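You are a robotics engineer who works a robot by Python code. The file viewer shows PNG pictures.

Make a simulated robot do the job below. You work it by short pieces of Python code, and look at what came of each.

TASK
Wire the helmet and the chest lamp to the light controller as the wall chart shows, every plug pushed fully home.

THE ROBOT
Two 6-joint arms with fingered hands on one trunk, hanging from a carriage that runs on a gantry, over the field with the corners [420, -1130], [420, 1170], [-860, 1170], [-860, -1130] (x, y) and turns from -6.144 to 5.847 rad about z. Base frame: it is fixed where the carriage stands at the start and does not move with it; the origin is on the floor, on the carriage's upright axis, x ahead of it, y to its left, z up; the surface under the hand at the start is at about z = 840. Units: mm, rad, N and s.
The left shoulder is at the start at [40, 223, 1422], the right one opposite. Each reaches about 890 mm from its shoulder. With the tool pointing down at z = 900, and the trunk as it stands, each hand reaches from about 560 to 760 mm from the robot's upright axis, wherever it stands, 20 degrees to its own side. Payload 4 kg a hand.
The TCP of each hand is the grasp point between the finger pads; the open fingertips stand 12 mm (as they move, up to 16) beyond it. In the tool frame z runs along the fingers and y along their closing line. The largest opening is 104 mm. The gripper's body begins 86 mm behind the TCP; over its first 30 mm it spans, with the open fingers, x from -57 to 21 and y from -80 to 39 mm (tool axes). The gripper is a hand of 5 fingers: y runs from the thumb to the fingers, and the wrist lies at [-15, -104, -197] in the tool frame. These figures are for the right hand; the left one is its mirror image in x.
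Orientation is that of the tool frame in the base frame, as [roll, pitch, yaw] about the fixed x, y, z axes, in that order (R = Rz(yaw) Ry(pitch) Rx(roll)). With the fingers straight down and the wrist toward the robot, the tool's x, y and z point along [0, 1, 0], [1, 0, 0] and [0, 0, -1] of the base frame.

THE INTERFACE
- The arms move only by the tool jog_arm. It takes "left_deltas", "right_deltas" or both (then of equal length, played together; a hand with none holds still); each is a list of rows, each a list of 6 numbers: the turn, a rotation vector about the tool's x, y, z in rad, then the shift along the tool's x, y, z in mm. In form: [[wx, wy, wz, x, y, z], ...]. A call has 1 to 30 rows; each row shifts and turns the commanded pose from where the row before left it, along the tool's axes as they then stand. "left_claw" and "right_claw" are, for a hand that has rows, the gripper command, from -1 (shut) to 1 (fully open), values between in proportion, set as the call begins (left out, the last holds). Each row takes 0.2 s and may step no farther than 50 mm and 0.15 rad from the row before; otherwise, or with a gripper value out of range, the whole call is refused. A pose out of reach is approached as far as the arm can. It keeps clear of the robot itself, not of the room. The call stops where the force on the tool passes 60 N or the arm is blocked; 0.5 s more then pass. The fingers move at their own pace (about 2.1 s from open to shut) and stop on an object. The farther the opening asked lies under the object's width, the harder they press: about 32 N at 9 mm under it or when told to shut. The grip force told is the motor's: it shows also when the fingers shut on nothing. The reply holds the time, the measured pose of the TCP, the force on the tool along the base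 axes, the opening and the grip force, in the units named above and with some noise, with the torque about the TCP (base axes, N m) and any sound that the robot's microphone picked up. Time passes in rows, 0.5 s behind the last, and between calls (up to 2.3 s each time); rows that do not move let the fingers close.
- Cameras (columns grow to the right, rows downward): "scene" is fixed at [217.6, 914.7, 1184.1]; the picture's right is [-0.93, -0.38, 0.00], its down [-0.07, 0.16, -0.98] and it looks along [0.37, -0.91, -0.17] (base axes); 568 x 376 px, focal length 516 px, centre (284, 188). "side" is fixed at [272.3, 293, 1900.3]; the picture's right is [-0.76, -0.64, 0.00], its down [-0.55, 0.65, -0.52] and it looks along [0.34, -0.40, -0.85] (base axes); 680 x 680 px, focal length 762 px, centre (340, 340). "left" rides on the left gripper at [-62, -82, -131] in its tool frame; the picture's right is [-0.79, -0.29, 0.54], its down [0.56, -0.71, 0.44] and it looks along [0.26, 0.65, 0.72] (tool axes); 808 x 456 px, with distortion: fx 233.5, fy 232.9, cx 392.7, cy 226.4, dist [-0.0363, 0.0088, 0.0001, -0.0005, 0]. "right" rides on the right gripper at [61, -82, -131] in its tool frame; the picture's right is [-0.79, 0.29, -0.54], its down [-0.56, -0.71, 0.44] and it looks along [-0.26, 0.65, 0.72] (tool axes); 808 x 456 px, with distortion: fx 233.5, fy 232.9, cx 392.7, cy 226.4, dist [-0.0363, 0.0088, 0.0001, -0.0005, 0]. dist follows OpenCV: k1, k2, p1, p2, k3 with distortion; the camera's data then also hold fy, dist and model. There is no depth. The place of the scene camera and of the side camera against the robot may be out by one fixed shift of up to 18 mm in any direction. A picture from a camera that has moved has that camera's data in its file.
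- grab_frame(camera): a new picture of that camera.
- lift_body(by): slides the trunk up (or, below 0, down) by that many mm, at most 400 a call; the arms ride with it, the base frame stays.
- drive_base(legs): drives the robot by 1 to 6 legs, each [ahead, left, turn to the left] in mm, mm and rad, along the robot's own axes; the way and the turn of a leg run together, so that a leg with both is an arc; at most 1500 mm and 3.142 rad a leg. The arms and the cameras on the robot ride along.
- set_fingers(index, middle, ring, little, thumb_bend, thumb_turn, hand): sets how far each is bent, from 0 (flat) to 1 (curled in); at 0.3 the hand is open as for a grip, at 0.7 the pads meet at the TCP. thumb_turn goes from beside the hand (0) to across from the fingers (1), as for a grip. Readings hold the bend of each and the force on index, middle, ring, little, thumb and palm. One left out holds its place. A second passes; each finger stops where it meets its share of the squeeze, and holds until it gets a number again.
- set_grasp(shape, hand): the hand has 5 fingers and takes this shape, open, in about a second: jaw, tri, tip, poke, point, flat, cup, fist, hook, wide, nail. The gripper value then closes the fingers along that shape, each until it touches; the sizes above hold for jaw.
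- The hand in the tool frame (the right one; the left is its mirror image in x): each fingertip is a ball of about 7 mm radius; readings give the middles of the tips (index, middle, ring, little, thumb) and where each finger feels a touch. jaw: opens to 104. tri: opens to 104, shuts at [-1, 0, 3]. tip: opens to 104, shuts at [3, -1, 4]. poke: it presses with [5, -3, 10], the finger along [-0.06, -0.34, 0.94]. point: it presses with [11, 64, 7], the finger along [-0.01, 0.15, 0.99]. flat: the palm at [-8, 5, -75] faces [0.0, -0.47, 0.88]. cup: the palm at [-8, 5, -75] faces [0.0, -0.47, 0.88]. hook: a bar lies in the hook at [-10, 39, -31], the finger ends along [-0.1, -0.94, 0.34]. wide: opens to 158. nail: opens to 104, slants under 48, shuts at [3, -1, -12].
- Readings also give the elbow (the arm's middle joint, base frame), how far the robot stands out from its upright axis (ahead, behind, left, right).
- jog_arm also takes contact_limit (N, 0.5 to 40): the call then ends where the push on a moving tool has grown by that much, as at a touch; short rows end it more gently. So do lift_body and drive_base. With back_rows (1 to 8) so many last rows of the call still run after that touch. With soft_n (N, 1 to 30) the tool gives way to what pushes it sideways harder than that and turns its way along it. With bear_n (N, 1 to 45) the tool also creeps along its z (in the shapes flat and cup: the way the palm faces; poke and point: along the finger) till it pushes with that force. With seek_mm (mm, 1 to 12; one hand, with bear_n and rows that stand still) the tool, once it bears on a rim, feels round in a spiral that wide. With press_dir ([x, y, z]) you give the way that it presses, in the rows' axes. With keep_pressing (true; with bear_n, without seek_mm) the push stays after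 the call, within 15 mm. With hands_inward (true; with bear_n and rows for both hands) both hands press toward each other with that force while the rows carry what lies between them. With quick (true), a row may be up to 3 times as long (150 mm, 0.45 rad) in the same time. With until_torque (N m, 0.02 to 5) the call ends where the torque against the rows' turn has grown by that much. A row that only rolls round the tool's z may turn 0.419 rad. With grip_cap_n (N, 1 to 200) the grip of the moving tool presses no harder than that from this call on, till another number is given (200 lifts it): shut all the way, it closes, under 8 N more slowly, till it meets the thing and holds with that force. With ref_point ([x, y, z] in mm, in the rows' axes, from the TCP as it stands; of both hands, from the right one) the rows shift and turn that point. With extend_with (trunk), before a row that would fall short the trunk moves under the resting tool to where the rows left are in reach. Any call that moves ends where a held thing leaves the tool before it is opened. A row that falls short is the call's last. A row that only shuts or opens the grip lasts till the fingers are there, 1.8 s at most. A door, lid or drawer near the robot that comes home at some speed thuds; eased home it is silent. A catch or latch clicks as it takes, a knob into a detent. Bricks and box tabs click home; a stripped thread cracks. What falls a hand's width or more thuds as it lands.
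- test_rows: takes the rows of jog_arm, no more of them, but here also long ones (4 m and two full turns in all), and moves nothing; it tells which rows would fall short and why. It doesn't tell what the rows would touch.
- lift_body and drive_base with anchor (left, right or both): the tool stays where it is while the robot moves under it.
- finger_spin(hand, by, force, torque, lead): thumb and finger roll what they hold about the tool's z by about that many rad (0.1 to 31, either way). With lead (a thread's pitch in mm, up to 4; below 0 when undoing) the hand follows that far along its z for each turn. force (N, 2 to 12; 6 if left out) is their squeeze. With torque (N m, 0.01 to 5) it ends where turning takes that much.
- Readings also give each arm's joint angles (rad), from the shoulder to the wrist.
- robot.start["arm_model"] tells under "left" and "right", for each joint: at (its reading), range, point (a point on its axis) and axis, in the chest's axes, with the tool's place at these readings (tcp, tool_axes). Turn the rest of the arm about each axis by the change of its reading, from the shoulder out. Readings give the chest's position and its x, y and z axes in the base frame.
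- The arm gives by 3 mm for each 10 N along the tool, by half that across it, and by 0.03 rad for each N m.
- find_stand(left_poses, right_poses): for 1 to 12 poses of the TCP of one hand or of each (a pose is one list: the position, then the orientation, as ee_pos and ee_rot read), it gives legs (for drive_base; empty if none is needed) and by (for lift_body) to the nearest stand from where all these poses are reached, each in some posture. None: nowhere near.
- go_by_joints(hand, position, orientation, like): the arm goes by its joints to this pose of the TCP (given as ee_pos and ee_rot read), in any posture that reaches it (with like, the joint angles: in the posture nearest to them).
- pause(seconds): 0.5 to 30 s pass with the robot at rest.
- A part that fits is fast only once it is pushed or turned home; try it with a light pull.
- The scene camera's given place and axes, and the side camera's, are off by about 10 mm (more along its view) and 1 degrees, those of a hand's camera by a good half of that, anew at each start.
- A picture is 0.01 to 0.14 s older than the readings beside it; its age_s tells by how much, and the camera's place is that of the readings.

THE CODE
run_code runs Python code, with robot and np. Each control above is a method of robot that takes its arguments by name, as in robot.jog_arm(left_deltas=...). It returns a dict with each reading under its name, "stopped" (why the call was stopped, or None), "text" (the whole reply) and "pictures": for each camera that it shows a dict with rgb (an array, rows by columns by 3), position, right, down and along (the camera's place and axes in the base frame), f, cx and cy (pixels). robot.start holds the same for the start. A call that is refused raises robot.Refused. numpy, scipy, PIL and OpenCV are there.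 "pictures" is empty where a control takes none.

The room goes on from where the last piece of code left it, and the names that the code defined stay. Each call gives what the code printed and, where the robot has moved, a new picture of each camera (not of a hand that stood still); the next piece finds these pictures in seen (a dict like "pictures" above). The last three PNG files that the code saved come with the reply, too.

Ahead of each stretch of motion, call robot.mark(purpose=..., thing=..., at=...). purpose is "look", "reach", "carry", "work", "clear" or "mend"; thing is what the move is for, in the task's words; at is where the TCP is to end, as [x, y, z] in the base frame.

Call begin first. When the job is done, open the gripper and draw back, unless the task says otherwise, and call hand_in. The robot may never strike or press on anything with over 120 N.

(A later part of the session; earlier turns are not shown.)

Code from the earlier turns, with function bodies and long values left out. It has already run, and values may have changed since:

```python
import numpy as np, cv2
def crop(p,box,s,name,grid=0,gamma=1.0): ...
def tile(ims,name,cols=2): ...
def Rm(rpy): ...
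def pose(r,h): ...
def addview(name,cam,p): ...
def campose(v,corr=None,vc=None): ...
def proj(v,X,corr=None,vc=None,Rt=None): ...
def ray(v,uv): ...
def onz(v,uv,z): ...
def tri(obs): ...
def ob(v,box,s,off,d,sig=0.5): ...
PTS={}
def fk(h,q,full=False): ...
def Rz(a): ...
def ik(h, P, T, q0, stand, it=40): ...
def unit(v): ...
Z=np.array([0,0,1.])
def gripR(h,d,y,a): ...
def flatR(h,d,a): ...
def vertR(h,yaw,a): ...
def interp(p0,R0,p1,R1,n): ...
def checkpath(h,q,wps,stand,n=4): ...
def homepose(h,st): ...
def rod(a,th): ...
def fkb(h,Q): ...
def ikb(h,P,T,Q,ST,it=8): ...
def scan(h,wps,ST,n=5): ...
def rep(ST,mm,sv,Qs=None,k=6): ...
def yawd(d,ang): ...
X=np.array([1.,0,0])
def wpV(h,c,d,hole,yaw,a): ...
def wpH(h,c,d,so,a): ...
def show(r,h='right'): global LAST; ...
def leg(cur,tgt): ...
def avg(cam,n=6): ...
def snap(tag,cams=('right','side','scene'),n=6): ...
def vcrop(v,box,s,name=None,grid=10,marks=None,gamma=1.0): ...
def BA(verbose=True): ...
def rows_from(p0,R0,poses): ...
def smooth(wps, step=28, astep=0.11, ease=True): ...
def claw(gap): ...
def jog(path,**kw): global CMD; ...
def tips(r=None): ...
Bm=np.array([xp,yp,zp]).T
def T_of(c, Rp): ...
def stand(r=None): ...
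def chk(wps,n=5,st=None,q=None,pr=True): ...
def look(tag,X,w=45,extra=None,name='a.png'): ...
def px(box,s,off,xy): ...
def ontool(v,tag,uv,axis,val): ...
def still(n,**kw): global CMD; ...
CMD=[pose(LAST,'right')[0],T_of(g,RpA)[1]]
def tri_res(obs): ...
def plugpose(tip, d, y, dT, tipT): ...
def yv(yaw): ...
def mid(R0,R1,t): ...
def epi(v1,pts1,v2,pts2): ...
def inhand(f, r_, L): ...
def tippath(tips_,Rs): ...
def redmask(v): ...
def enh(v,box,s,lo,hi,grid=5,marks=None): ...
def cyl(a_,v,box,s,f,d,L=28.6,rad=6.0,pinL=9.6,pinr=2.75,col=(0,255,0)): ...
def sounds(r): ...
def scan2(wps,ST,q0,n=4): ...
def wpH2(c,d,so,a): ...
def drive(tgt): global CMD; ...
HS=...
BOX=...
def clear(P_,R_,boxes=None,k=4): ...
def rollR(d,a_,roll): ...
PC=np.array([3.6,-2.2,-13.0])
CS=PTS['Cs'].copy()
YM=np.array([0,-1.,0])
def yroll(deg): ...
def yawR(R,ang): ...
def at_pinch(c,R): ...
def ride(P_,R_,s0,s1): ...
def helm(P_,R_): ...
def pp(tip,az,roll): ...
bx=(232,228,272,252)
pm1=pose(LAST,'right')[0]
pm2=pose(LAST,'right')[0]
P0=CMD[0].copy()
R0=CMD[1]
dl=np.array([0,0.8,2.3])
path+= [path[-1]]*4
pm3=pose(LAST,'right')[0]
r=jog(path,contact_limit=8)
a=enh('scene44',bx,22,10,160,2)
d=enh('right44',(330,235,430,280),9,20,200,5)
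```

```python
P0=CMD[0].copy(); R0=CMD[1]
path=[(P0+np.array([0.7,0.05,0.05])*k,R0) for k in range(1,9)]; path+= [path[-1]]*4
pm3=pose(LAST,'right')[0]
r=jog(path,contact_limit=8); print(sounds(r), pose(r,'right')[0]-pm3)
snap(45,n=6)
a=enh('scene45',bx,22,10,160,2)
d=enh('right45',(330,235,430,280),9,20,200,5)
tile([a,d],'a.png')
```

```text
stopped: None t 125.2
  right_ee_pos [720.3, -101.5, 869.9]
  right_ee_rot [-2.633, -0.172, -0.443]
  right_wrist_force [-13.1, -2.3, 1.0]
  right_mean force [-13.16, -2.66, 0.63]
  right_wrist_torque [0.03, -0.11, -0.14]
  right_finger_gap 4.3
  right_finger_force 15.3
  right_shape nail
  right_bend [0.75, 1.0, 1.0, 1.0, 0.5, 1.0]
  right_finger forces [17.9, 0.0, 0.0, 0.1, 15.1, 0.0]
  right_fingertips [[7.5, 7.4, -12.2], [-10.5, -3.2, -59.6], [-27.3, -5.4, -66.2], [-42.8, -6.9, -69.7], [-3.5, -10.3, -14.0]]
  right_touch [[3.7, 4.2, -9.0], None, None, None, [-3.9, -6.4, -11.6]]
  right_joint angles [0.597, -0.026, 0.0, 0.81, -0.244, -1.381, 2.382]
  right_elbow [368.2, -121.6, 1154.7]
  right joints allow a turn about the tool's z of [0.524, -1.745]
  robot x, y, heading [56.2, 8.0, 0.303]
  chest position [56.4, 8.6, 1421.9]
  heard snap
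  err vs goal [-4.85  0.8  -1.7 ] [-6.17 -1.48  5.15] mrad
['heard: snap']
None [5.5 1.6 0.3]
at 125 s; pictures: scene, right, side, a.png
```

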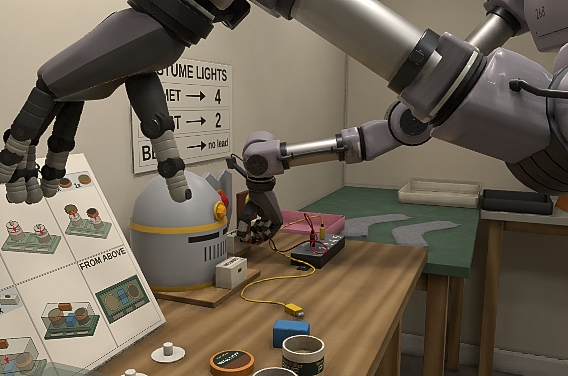

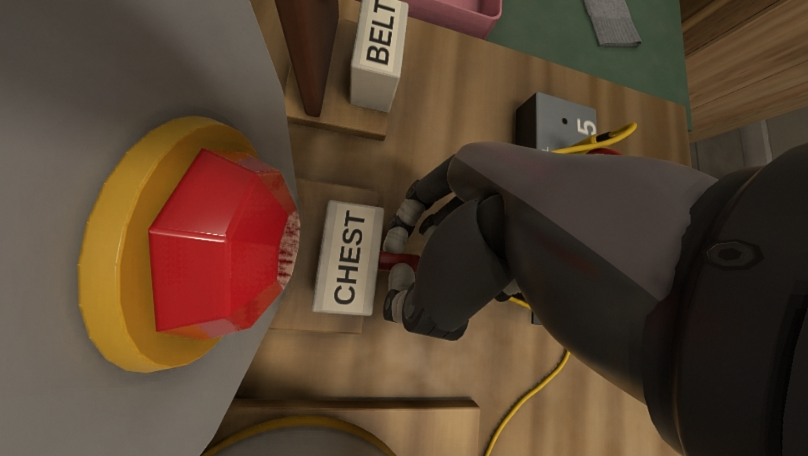

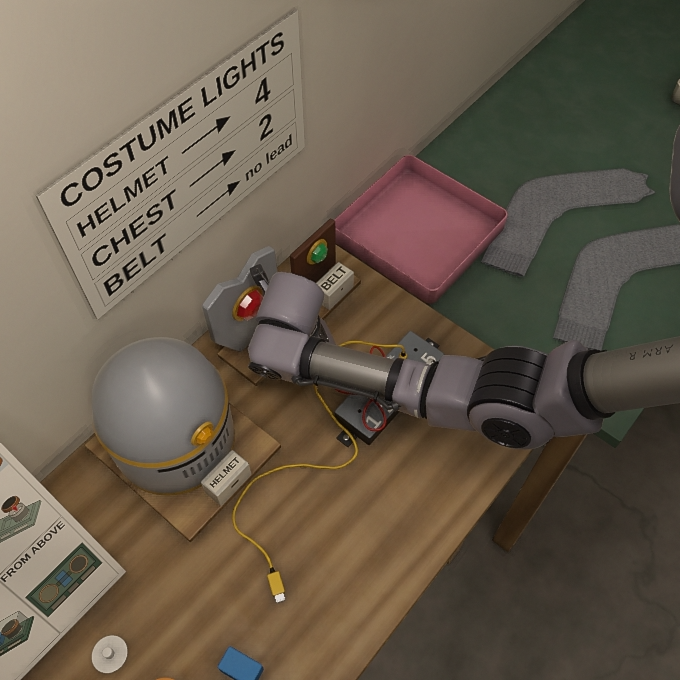

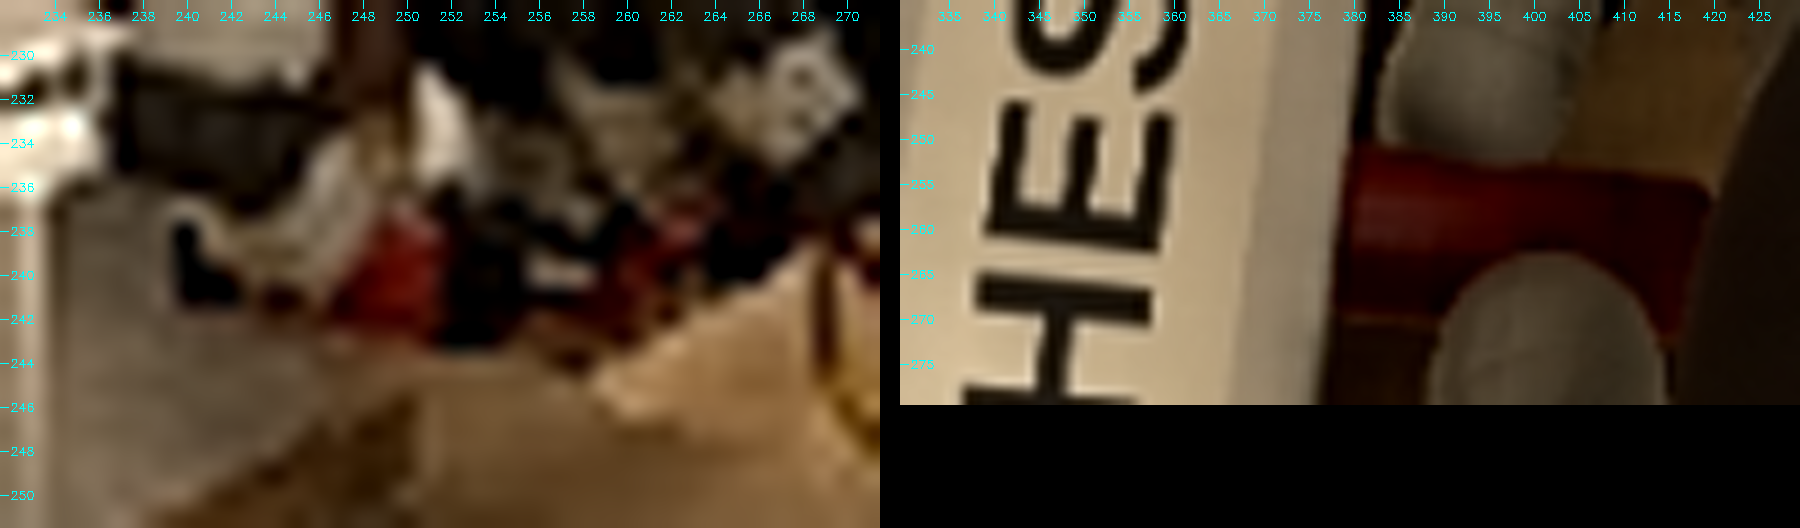

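```python
P0=CMD[0].copy(); R0=CMD[1]
path=[(P0+np.array([0.7,-0.15,0.1])*k,R0) for k in range(1,4)]; path+= [path[-1]]*4
pm3=pose(LAST,'right')[0]
r=jog(path,contact_limit=8); print(sounds(r), pose(r,'right')[0]-pm3)
snap(46,n=6)
a=enh('scene45',bx,22,10,160,2);b=enh('scene46',bx,22,10,160,2)
c=enh('right45',(330,235,430,280),9,10,150,5); d=enh('right46',(330,235,430,280),9,10,150,5)
tile([a,c,b,d],'a.png')
```

```text
stopped: None t 126.8
  right_ee_pos [722.8, -103.0, 869.6]
  right_ee_rot [-2.633, -0.172, -0.443]
  right_wrist_force [-17.1, -0.1, 2.4]
  right_mean force [-16.63, -0.97, 2.21]
  right_wrist_torque [0.01, -0.14, -0.1]
  right_finger_gap 4.3
  right_finger_force 14.5
  right_shape nail
  right_bend [0.75, 1.0, 1.0, 1.0, 0.5, 1.0]
  right_finger forces [16.7, 0.1, 0.0, 0.1, 16.2, 0.0]
  right_fingertips [[7.5, 7.4, -12.2], [-10.5, -3.2, -59.6], [-27.3, -5.4, -66.2], [-42.8, -6.9, -69.7], [-5.0, -10.3, -14.0]]
  right_touch [[3.6, 2.4, -9.3], None, None, None, [-3.0, -5.5, -11.2]]
  right_joint angles [0.602, -0.024, 0.0, 0.803, -0.241, -1.377, 2.381]
  right_elbow [369.6, -119.7, 1158.0]
  right joints allow a turn about the tool's z of [0.524, -1.745]
  robot x, y, heading [56.2, 8.0, 0.303]
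  chest position [56.1, 8.8, 1421.9]
  err vs goal [-4.45 -0.25 -2.3 ] [-6.17 -1.48  5.15] mrad
[]
None [ 2.5 -1.5 -0.3]
at 127 s; pictures: scene, side, a.png
```

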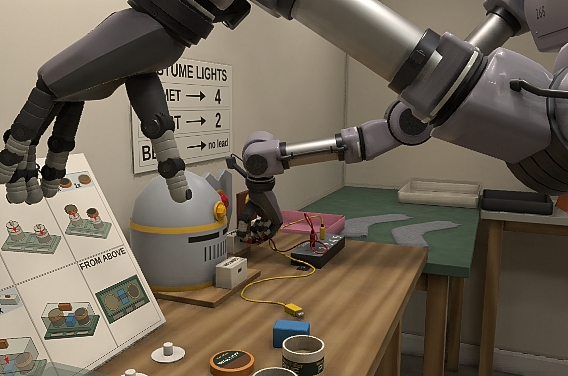

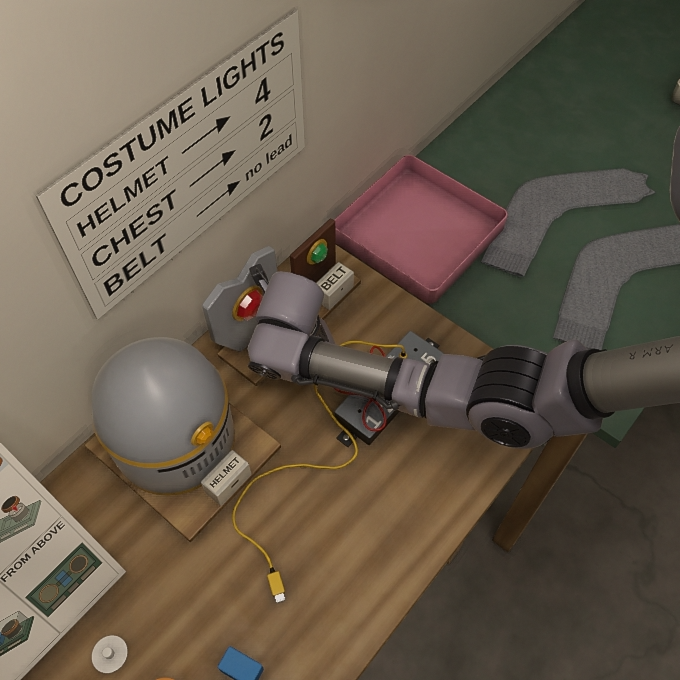

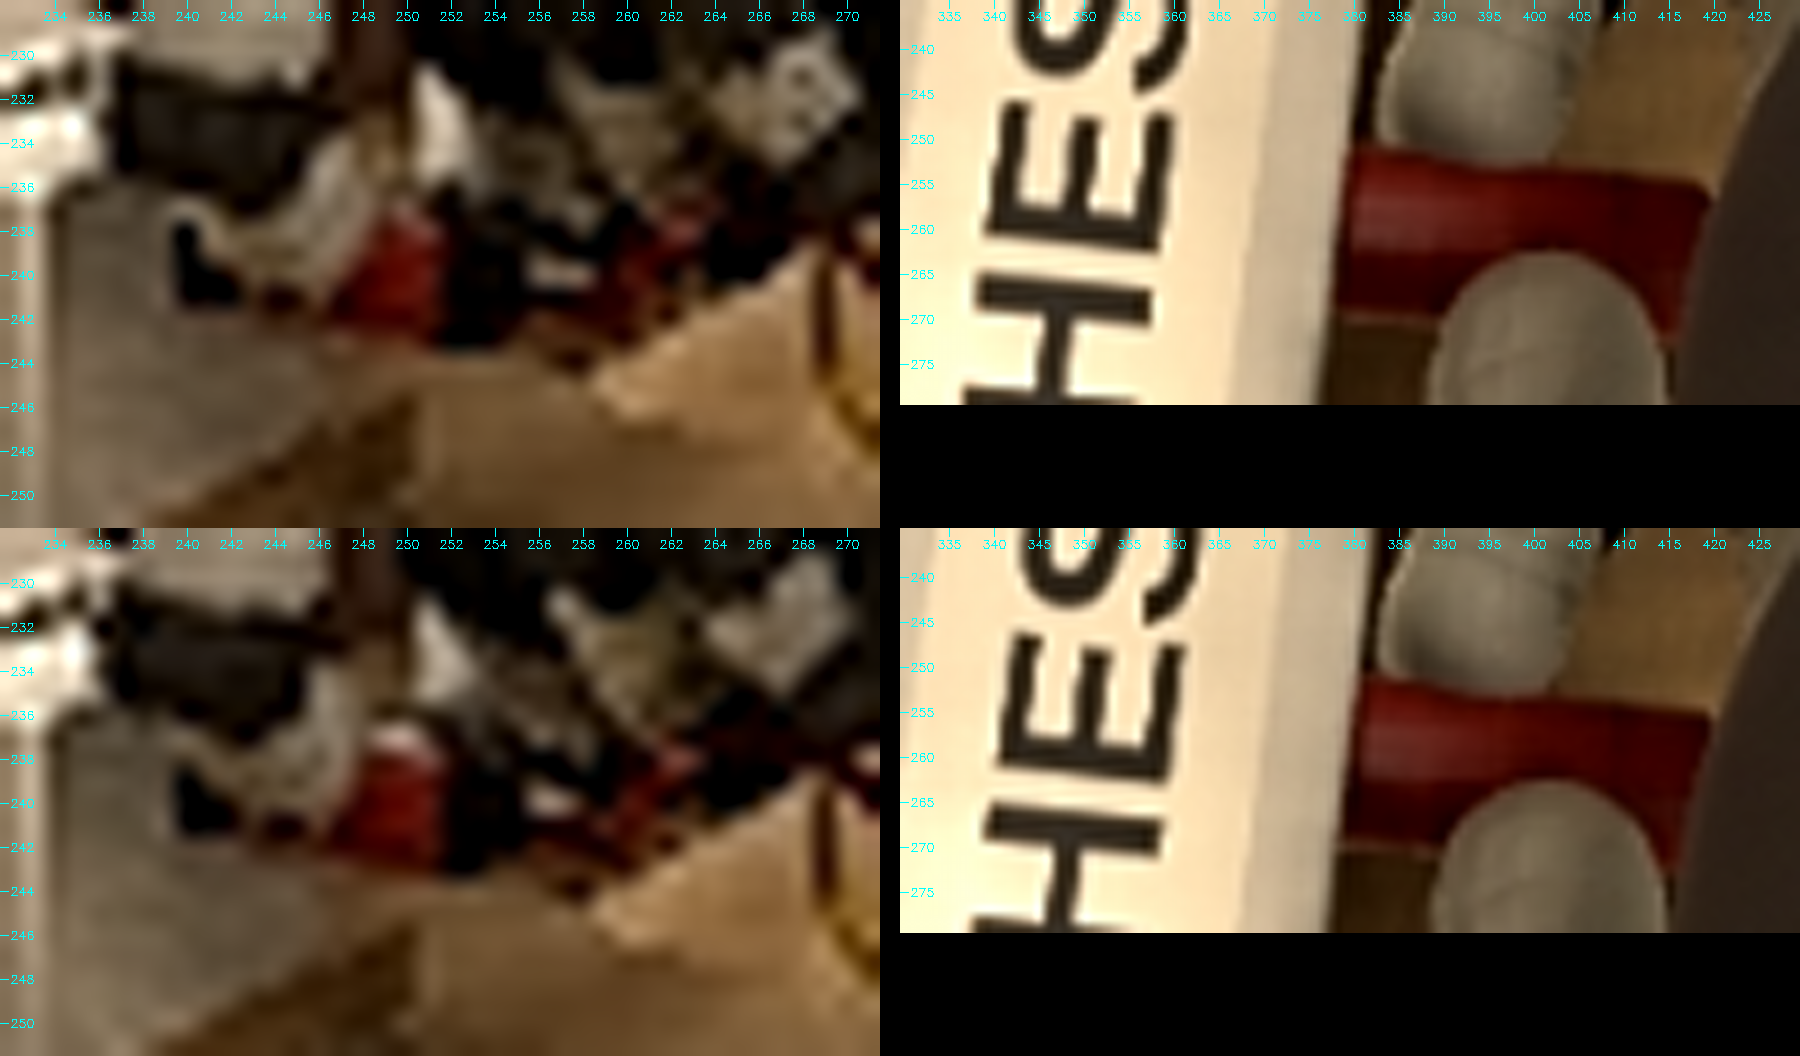

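```python
P0=CMD[0].copy(); R0=CMD[1]
path=[(P0+np.array([-10.5,-0.3,-1.0])*k/7,R0) for k in range(1,8)]; path+= [path[-1]]*3
pm3=pose(LAST,'right')[0]
r=jog(path); print(sounds(r), pose(r,'right')[0]-pm3)
snap(47,n=6)
b=enh('scene47',bx,22,10,160,2)
d=enh('right47',(330,235,430,280),9,10,150,5)
tile([b,d],'a.png')
```

```text
stopped: None t 128.9
  right_ee_pos [720.2, -103.6, 871.1]
  right_ee_rot [-2.628, -0.179, -0.441]
  right_wrist_force [-1.7, -0.6, 1.6]
  right_mean force [-0.44, -0.72, 0.7]
  right_wrist_torque [-0.02, 0.0, -0.03]
  right_finger_gap 1.0
  right_finger_force 6.5
  right_shape nail
  right_bend [0.75, 1.0, 1.0, 1.0, 0.5, 1.0]
  right_finger forces [8.1, 0.0, 0.1, 0.0, 8.7, 0.1]
  right_fingertips [[5.8, 7.1, -9.5], [-10.5, -3.2, -59.6], [-27.3, -5.4, -66.2], [-42.8, -6.9, -69.7], [-3.3, -11.9, -12.3]]
  right_touch [[4.2, 3.6, -8.0], None, None, None, [-2.6, -7.4, -10.3]]
  right_joint angles [0.572, -0.028, 0.0, 0.853, -0.244, -1.393, 2.375]
  right_elbow [360.6, -121.6, 1150.7]
  right joints allow a turn about the tool's z of [0.698, -1.745]
  robot x, y, heading [56.2, 8.0, 0.303]
  chest position [58.4, 6.9, 1421.5]
  err vs goal [ 3.45 -0.55  0.2 ] [-4.74 -9.93  8.  ] mrad
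[]
None [-2.6 -0.6  1.5]
at 129 s; pictures: scene, side, a.png
```

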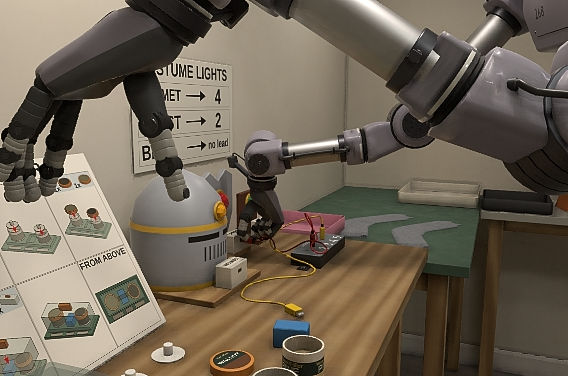

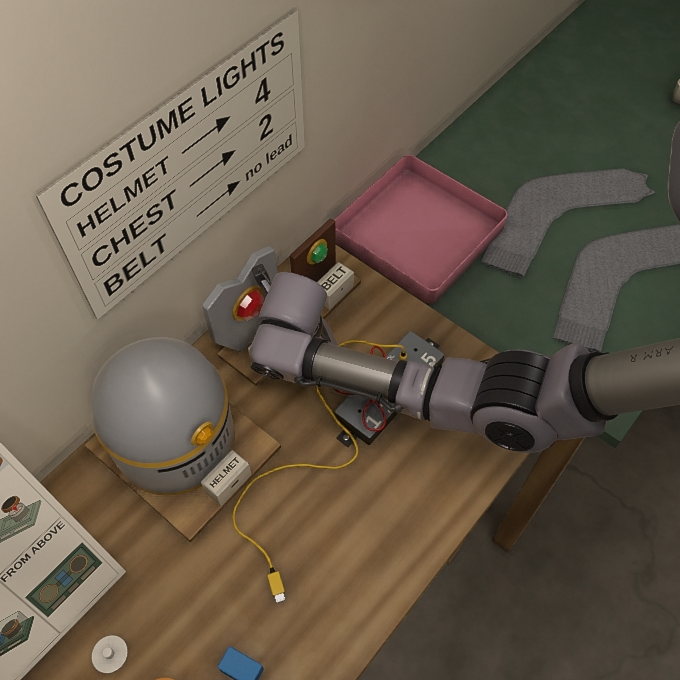

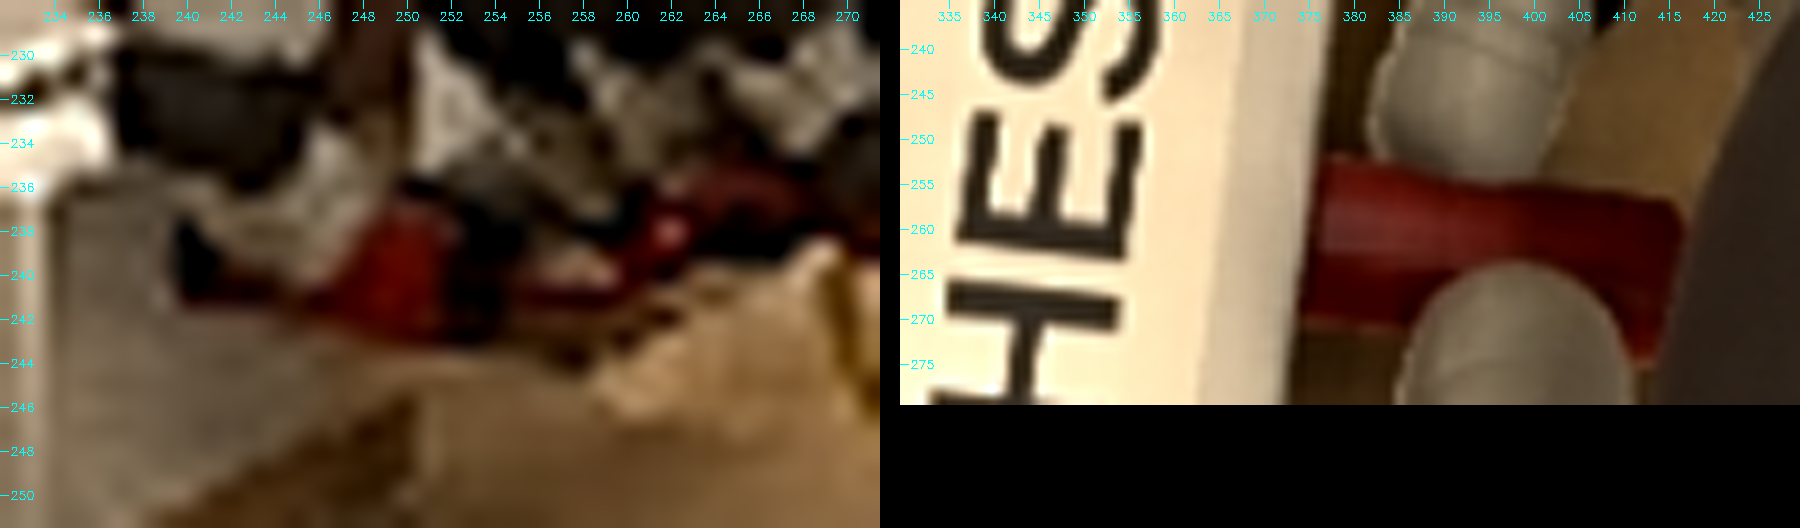

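```python
snap(47,cams=('side','scene'),n=16)
bs=(250,555,305,615); bc=(270,292,320,326)
a=enh('side47',bs,14,0,255,5); b=enh('scene47',bc,17,0,255,5)
c=enh('side47',(195,445,265,515),12,0,255,5,{'Hs':PTS['Hs']}); d=enh('scene47',(210,250,260,295),17,0,220,5,{'Hs':PTS['Hs']})
tile([a,b,c,d],'a.png')
print(HS,BOX,PC)
```

```text
{'mP': (-8, 30, -30, 9), 'rP': (-27, 27, -38, 8.5), 'lP': (-45, 21, -50, 8), 'mD': (-10, 2, -27, 8), 'rD': (-26, -2, -35, 7.5), 'lD': (-42, -4, -45, 7), 'lT': (-42, -9, -62, 7), 'lM': (-48, 20, -85, 11), 'palm': (-45, -15, -105, 15), 'iP': (11, 52, -33, 9), 'iD': (9, 36, -19, 8), 'tI': (1, -38, -22, 9), 'tM': (3, -44, -50, 12), 'iM': (12, 35, -72, 11), 'cam': (66, -95, -146, 18), 'camL': (62, -86, -134, 11), 'brk': (40, -75, -138, 8), 'ring': (-15, -55, -130, 38), 'wr': (-15, -104, -197, 58)} {'ctrl': ([532.5, -274, 840], [599.5, -87, 870]), 'cbox': ([731.5, -137, 850], [764, -73, 894.5]), 'cbase': ([727, -152, 840], [800, -58, 850]), 'hbox': ([631.3, 62, 850], [664, 126, 895]), 'hbase': ([631, 0, 840], [865, 188, 850]), 'yplug': ([566, -221, 870], [578, -209, 925]), 'rplug': ([566, -151, 870], [578, -139, 925]), 'plateL': ([788, -95, 850], [802, -30, 1036]), 'plateR': ([788, -180, 850], [802, -115, 1036]), 'plateM': ([788, -115, 850], [802, -95, 1022]), 'gem': ([768, -130, 940], [790, -80, 992])} [  3.6  -2.2 -13. ]
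at 129 s; pictures: a.png
```

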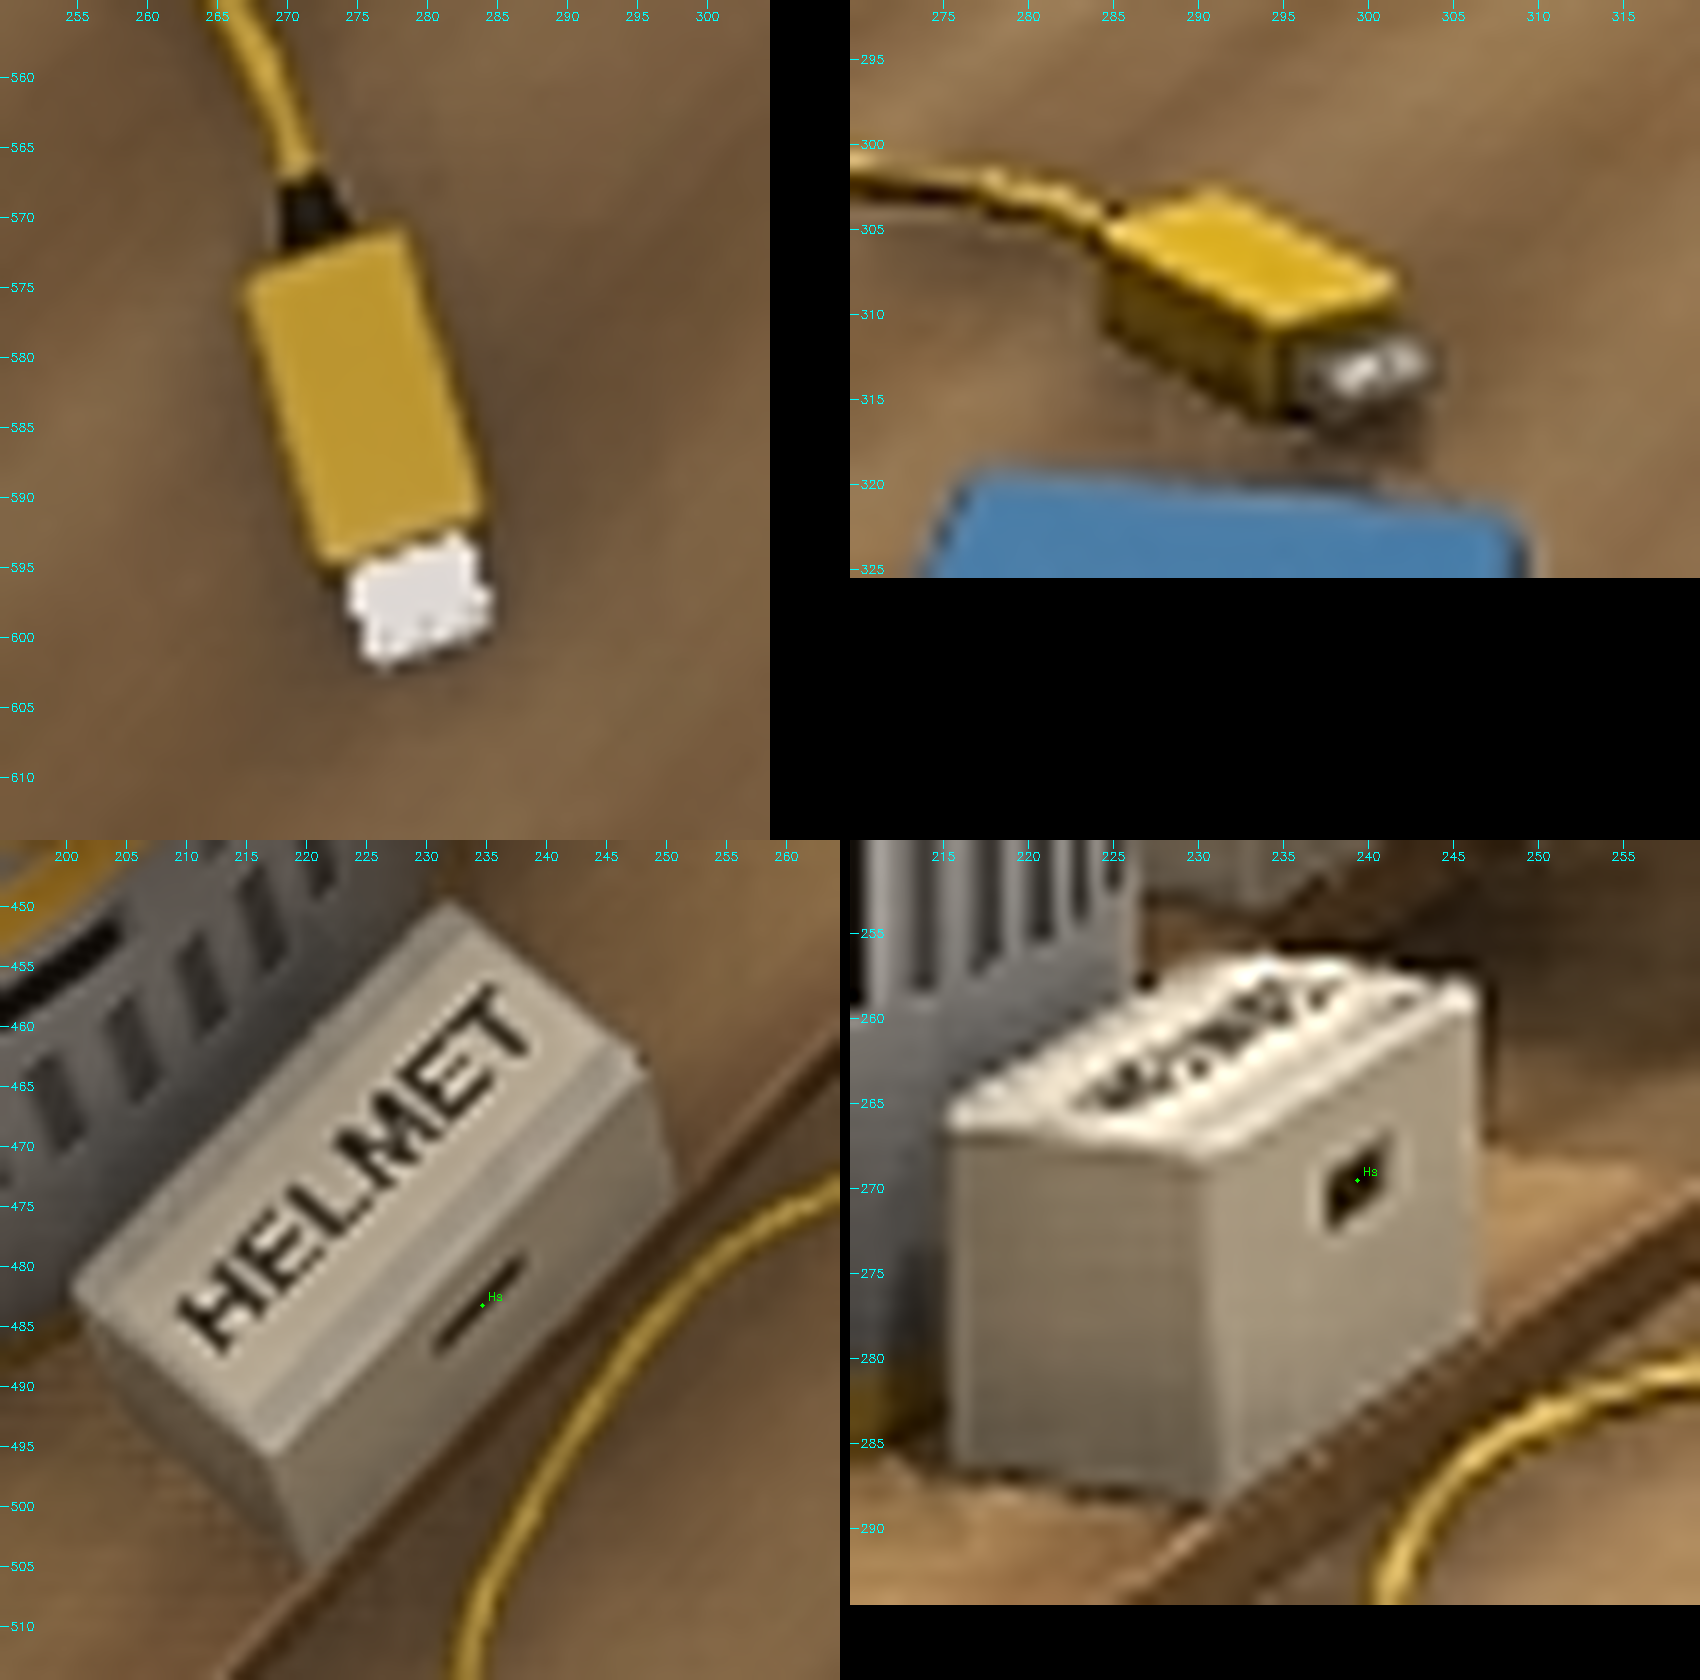

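```python
S_={'rl':(241,279),'rr':(403,225),'fr':(487,515),'fl':(322,572)}; C_={'rl':(1100,228),'rr':(1215,185),'fr':(1402,283),'fl':(1275,326)}
U={}
for k in S_:
    U[k],res=tri_res([('side47',px(bs,14,(0,0),S_[k])),('scene47',px(bc,17,(850,0),C_[k]))]); print(k,U[k],res)
Uc=np.mean(list(U.values()),0); Ud=unit((U['fr']+U['fl']-U['rr']-U['rl'])*[1,1,0]); print(Uc,Ud,np.degrees(np.arctan2(Ud[1],Ud[0])),np.linalg.norm(U['fr']-U['rr']),np.linalg.norm(U['fr']-U['fl']))
for xy in [(365,672),(497,625),(345,580),(472,530)]:
    p=onz('side47',px(bs,14,(0,0),xy),848.5); print(p,(p-Uc)@Ud,(p-Uc)@np.cross(Z,Ud))
# slot corners
def onx(v,u,x):
    a_=onz(v,u,850.);b_=onz(v,u,900.); return a_+(b_-a_)*(x-a_[0])/(b_[0]-a_[0])
for xy in [(1326,1176),(1392,1132),(1392,1185),(1327,1233)]: print(onx('scene47',px((210,250),17,(850,840),xy),631.3))
for xy in [(433,1353),(527,1255)]: print(onx('side47',px((195,445),12,(0,840),xy),631.3))
print(Bm, YM)
```

```text
rl [516.77 154.18 851.49] [[0.2, 0.1], [-0.2, -0.0]]
rr [509.   140.54 852.  ] [[-0.4, -0.2], [0.4, 0.1]]
fr [483.96 155.5  851.51] [[-0.2, -0.1], [0.1, 0.0]]
fl [492.18 169.48 851.17] [[0.1, 0.0], [-0.1, -0.0]]
[500.48 154.93 851.54] [-0.85  0.52 -0.  ] 148.6204643894645 29.168275963345835 16.21846477703392
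[483.42 173.39 848.5 ] 24.178321297790305 -6.879061037401176
[476.69 162.03 848.5 ] 24.009137412959163 6.316655666491243
[490.68 168.32 848.5 ] 15.343676419399689 -6.334349563088664
[484.49 157.01 848.5 ] 14.730803497951518 6.543434189204422
[631.3  101.58 882.69]
[631.3   85.82 882.98]
[631.3   85.89 876.94]
[631.3  101.44 876.21]
[631.3  102.32 880.77]
[631.3   86.53 880.77]
[[ 0.97  0.24 -0.01]
 [-0.24  0.97 -0.04]
 [-0.    0.04  1.  ]] [ 0. -1.  0.]
at 129 s; pictures: none, as the robot has not moved
```

```python
HSK=np.array([631.3,94.0,879.8]); LU=9.6
def usb_plan(a_deg,back=3.5,slant_end=None):
    a=np.radians(a_deg); Rp=flatR('right',Ud,a); pc=np.r_[(Uc-Ud*back)[:2],847.5]
    G=T_of(pc,Rp); a2=np.radians(slant_end if slant_end else a_deg)
    E=T_of(HSK+[-(14.5+back),0,1.7],flatR('right',X,a2))
    return G,E,pc
for a_ in [20,25,30]:
    G,E,pc=usb_plan(a_); print(a_,G[0],E[0],clear(*E),helm(*E),clear(E[0]+X*4,E[1]),helm(E[0]+X*4,E[1]))
    print('  low',sorted([(round((G[0]+G[1]@np.array(v[:3]))[2]-v[3]-840,1),k) for k,v in HS.items()])[:4], 'cam',E[0]+E[1]@np.array([61,-82,-131]),'wrist',E[0]+E[1]@np.array([-15,-104,-197]))
G,E,pc=usb_plan(26)
az0=np.arctan2(Ud[1],Ud[0])
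def pinchpose(c,az,a=26): return T_of(np.array(c,float),flatR('right',Rz(az)@X,np.radians(a)))
W=[(G[0]+Z*70,G[1]),G,(G[0]+Z*40,G[1]),pinchpose([520,150,905],az0*2/3),pinchpose([550,120,905],az0/3),pinchpose([585,96,890],0.05),E,(E[0]+X*8,E[1])]
ST=np.array([[x,y,h,z] for x in range(-100,201,50) for y in range(0,451,50) for h in np.arange(-0.3,0.95,0.15) for z in [1421.5]],float)
q0=np.array([0.0,0.2,0,1.9,0.3,-1.3,0.2])
out=scan2(W,ST,q0,5)
mm=np.min([o[0] for o in out[1:]],0); sv=np.min([o[1] for o in out[1:]],0)
q2min=np.min([o[2][:,1] for o in out],0)
sc=np.minimum(mm,sv*2); st0=stand()
for i in np.argsort(-sc)[:14]: print(ST[i],round(mm[i],2),round(sv[i],2),round(q2min[i],2),out[1][2][i],out[-1][2][i])
print('near')
for i in np.argsort(np.hypot(ST[:,0]-56,ST[:,1]-8)+300*abs(ST[:,2]-0.3)+1e4*((sc<0.12)|(q2min<-0.12)))[:10]: print(ST[i],round(mm[i],2),round(sv[i],2),round(q2min[i],2),out[1][2][i],out[-1][2][i])
print([j['range'] for j in robot.start['arm_model']['right']['joints']] if 'joints' in robot.start['arm_model']['right'] else robot.start['arm_model']['right'].keys())
```

```text
20 [503.89 155.04 833.98] [613.95  92.13 867.98] [(6.5, 'tI', 'hbox'), (16.9, 'iD', 'hbox'), (20.8, 'tM', 'hbox'), (28.1, 'mD', 'hbox')] (36.7, 'camL') [(2.6, 'tI', 'hbox'), (13.1, 'iD', 'hbox'), (18.4, 'tM', 'hbox'), (24.1, 'mD', 'hbox')] (33.6, 'camL')
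  low [(np.float64(5.5), 'iD'), (np.float64(7.5), 'tI'), (np.float64(7.8), 'mD'), (np.float64(9.2), 'mP')] cam [ 644.04  163.26 1015.08] wrist [ 557.56  205.46 1051.9 ]
25 [502.88 155.65 834.08] [615.12  92.13 868.08] [(7.2, 'tI', 'hbox'), (17.4, 'iD', 'hbox'), (22.7, 'tM', 'hbox'), (28.8, 'mD', 'hbox')] (42.1, 'tI') [(3.4, 'tI', 'hbox'), (13.5, 'iD', 'hbox'), (20.0, 'tM', 'hbox'), (24.8, 'mD', 'hbox')] (38.2, 'tI')
  low [(np.float64(4.9), 'iD'), (np.float64(6.2), 'mD'), (np.float64(7.0), 'rP'), (np.float64(7.1), 'mP')] cam [ 632.28  163.26 1017.25] wrist [ 542.92  205.46 1046.39]
30 [501.89 156.26 834.29] [616.29  92.13 868.29] [(8.0, 'tI', 'hbox'), (17.8, 'iD', 'hbox'), (24.5, 'tM', 'hbox'), (29.3, 'mD', 'hbox')] (42.9, 'tI') [(4.1, 'tI', 'hbox'), (14.0, 'iD', 'hbox'), (21.6, 'tM', 'hbox'), (25.3, 'mD', 'hbox')] (39.0, 'tI')
  low [(np.float64(3.1), 'rP'), (np.float64(4.3), 'iD'), (np.float64(4.4), 'rD'), (np.float64(4.5), 'mD')] cam [ 620.38  163.26 1018.39] wrist [ 528.81  205.46 1039.63]
[   0.   400.     0.3 1421.5] 0.54 0.29 0.14 [ 0.08  0.55  0.    1.26  1.28 -1.2  -0.69] [ 0.29  0.15  0.    1.04 -0.59 -1.33  2.37]
[ -50.    350.      0.45 1421.5 ] 0.53 0.27 0.21 [ 0.07  0.61  0.    1.22  1.34 -1.1  -0.62] [ 0.35  0.22  0.    0.93 -0.52 -1.36  2.47]
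[  50.   400.     0.3 1421.5] 0.53 0.29 0.13 [-0.11  0.6   0.    1.47  1.32 -1.12 -0.62] [ 0.13  0.13  0.    1.26 -0.59 -1.39  2.36]
[   0.    350.      0.45 1421.5 ] 0.52 0.27 0.19 [-0.13  0.65  0.    1.44  1.36 -1.01 -0.53] [ 0.18  0.2   0.    1.18 -0.52 -1.45  2.46]
[ 100.   400.     0.3 1421.5] 0.5 0.27 0.1 [-0.29  0.64  0.    1.63  1.34 -1.03 -0.57] [-0.02  0.12  0.    1.44 -0.6  -1.43  2.36]
[  50.    450.      0.15 1421.5 ] 0.49 0.3 0.09 [ 0.12  0.5   0.    1.26  1.23 -1.31 -0.78] [ 0.25  0.09  0.    1.12 -0.64 -1.27  2.27]
[   0.   450.     0.3 1421.5] 0.64 0.25 0.24 [ 0.11  0.63  0.    1.14  1.39 -1.22 -0.81] [ 0.27  0.24  0.    1.05 -0.5  -1.29  2.35]
[ -50.    300.      0.45 1421.5 ] 0.49 0.3 0.12 [ 0.09  0.51  0.    1.28  1.2  -1.11 -0.53] [ 0.41  0.13  0.    0.87 -0.6  -1.38  2.51]
[ 100.    450.      0.15 1421.5 ] 0.49 0.3 0.08 [-0.07  0.56  0.    1.46  1.29 -1.24 -0.72] [ 0.09  0.09  0.    1.32 -0.64 -1.32  2.25]
[  50.    350.      0.45 1421.5 ] 0.48 0.25 0.16 [-0.31  0.67  0.    1.62  1.35 -0.91 -0.47] [ 0.03  0.18  0.    1.37 -0.53 -1.51  2.47]
[   0.    300.      0.45 1421.5 ] 0.48 0.32 0.08 [-0.09  0.53  0.    1.49  1.19 -1.05 -0.44] [ 0.24  0.1   0.    1.13 -0.61 -1.47  2.49]
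[ 150.    450.      0.15 1421.5 ] 0.48 0.27 0.07 [-0.25  0.62  0.    1.61  1.33 -1.15 -0.69] [-0.06  0.08  0.    1.49 -0.64 -1.35  2.25]
[ -50.   350.     0.3 1421.5] 0.46 0.24 0.06 [ 0.29  0.42  0.    1.07  1.13 -1.24 -0.71] [ 0.52  0.08  0.    0.69 -0.69 -1.25  2.47]
[ -50.    400.      0.45 1421.5 ] 0.56 0.23 0.3 [ 0.07  0.69  0.    1.12  1.46 -1.12 -0.74] [ 0.31  0.31  0.    0.96 -0.44 -1.32  2.44]
near
[  50.    50.     0.9 1421.5] 0.17 0.34 -0.11 [-0.35  0.32  0.    1.79  0.65 -0.79  0.18] [ 0.17  0.04  0.    1.25 -0.57 -1.8   2.83]
[ -50.   100.     0.6 1421.5] 0.21 0.18 -0.09 [ 0.13  0.25  0.    1.37  0.82 -1.04 -0.25] [ 0.62 -0.03  0.    0.54 -0.71 -1.45  2.79]
[   0.     0.     0.9 1421.5] 0.13 0.31 -0.08 [-0.13  0.29  0.    1.61  0.67 -0.85  0.13] [ 0.41  0.05  0.    0.91 -0.56 -1.71  2.88]
[   0.   150.     0.6 1421.5] 0.31 0.35 -0.08 [-0.09  0.33  0.    1.59  0.88 -1.01 -0.2 ] [ 0.33 -0.02  0.    1.01 -0.7  -1.58  2.66]
[   0.    100.      0.75 1421.5 ] 0.26 0.34 -0.04 [-0.18  0.37  0.    1.65  0.84 -0.89 -0.04] [ 0.3   0.04  0.    1.06 -0.61 -1.66  2.74]
[   0.    200.      0.45 1421.5 ] 0.28 0.33 -0.11 [ 0.01  0.28  0.    1.51  0.9  -1.12 -0.35] [ 0.37 -0.07  0.    0.94 -0.77 -1.48  2.59]
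[ -50.     50.      0.75 1421.5 ] 0.17 0.2 -0.04 [ 0.05  0.3   0.    1.43  0.81 -0.95 -0.1 ] [ 0.59  0.03  0.    0.61 -0.62 -1.53  2.83]
[   0.    50.     0.9 1421.5] 0.17 0.32 0.01 [-0.25  0.41  0.    1.68  0.78 -0.78  0.14] [ 0.28  0.11  0.    1.09 -0.5  -1.74  2.83]
[ -50.   250.     0.3 1421.5] 0.29 0.16 -0.11 [ 0.31  0.23  0.    1.15  0.91 -1.22 -0.58] [ 0.65 -0.08  0.    0.48 -0.82 -1.27  2.63]
[ -50.    200.      0.45 1421.5 ] 0.34 0.22 -0.06 [ 0.17  0.3   0.    1.31  0.94 -1.13 -0.42] [ 0.56 -0.02  0.    0.65 -0.74 -1.39  2.65]
dict_keys(['at', 'range', 'point', 'axis', 'slides', 'tcp', 'tool_axes'])
at 129 s; pictures: none, as the robot has not moved
```

```python
P0=CMD[0].copy(); R0=CMD[1]
path=[(P0-X*1.2*k,R0) for k in (1,2)]; path+=[path[-1]]*3
r=jog(path,contact_limit=4); print(sounds(r))
snap(48,cams=('right',),n=4)
P0=CMD[0].copy(); R0=CMD[1]
up=unit(np.array([-0.42,-0.25,0.87]))
Pc=P0+up*75
robot.mark(purpose='clear',thing='jack plug of the red chest lamp lead',at=Pc.tolist())
path=[(P0,R0)]*3+[(P0+up*s,R0) for s in (2,6,13,23,35,48,60,70,75)]
r=jog(path,right_claw=claw(21)); print(sounds(r))
snap(49,n=8)
a=enh('scene49',(225,200,335,270),8,10,200,10)
c=enh('right48',(330,235,430,280),9,10,150,5)
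u=proj('right49',CS); d=enh('right49',(int(u[0])-50,int(u[1])-30,int(u[0])+50,int(u[1])+30),9,10,220,10,{'Cs':CS,'r':CS-X*28.6})
tile([a,c,d],'a.png')
```

```text
stopped: None t 130.2
  right_ee_pos [719.9, -103.9, 871.7]
  right_ee_rot [-2.628, -0.179, -0.441]
  right_wrist_force [3.4, -1.6, -0.8]
  right_mean force [1.82, -1.2, -0.5]
  right_wrist_torque [0.01, -0.01, 0.03]
  right_finger_gap 0.5
  right_finger_force 15.1
  right_shape nail
  right_bend [0.75, 1.0, 1.0, 1.0, 0.51, 1.0]
  right_finger forces [14.9, 0.0, 0.0, 0.0, 13.5, 0.0]
  right_fingertips [[5.8, 7.1, -9.5], [-10.5, -3.2, -59.6], [-27.3, -5.4, -66.2], [-42.8, -6.9, -69.7], [-1.5, -12.0, -13.3]]
  right_touch [[3.3, 2.6, -7.2], None, None, None, [0.1, -6.8, -8.1]]
  right_joint angles [0.567, -0.028, 0.0, 0.864, -0.246, -1.398, 2.374]
  right_elbow [360.4, -125.0, 1147.6]
  right joints allow a turn about the tool's z of [0.698, -1.745]
  robot x, y, heading [56.2, 8.0, 0.303]
  chest position [58.8, 6.8, 1421.5]
  err vs goal [ 5.55 -0.85  0.8 ] [-4.74 -9.93  8.  ] mrad
[]
None
stopped: None t 133.6
  right_ee_pos [683.8, -121.5, 938.1]
  right_ee_rot [-2.627, -0.178, -0.44]
  right_wrist_force [0.0, 0.1, -0.6]
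  right_wrist_torque [0.0, -0.01, -0.02]
  right_finger_gap 21.6
  right_finger_force 0.2
  right_shape nail
  right_bend [0.72, 0.93, 0.95, 0.96, 0.5, 1.0]
  right_finger forces [0.0, 0.0, 0.0, 0.1, 0.1, 0.1]
  right_fingertips [[7.0, 16.9, -11.6], [-9.5, -4.8, -46.4], [-26.1, -7.2, -56.5], [-42.1, -8.7, -62.0], [-0.5, -18.6, -12.9]]
  right_joint angles [0.428, -0.021, 0.0, 1.304, -0.237, -1.686, 2.297]
  right_elbow [324.0, -137.4, 1118.4]
  right joints allow a turn about the tool's z of [0.698, -5.061]
  robot x, y, heading [56.2, 8.0, 0.303]
  chest position [58.6, 7.0, 1421.5]
  err vs goal [1.02 0.34 1.81] [-3.41 -9.45  9.17] mrad
[]
None
at 134 s; pictures: scene, right, side, a.png
```

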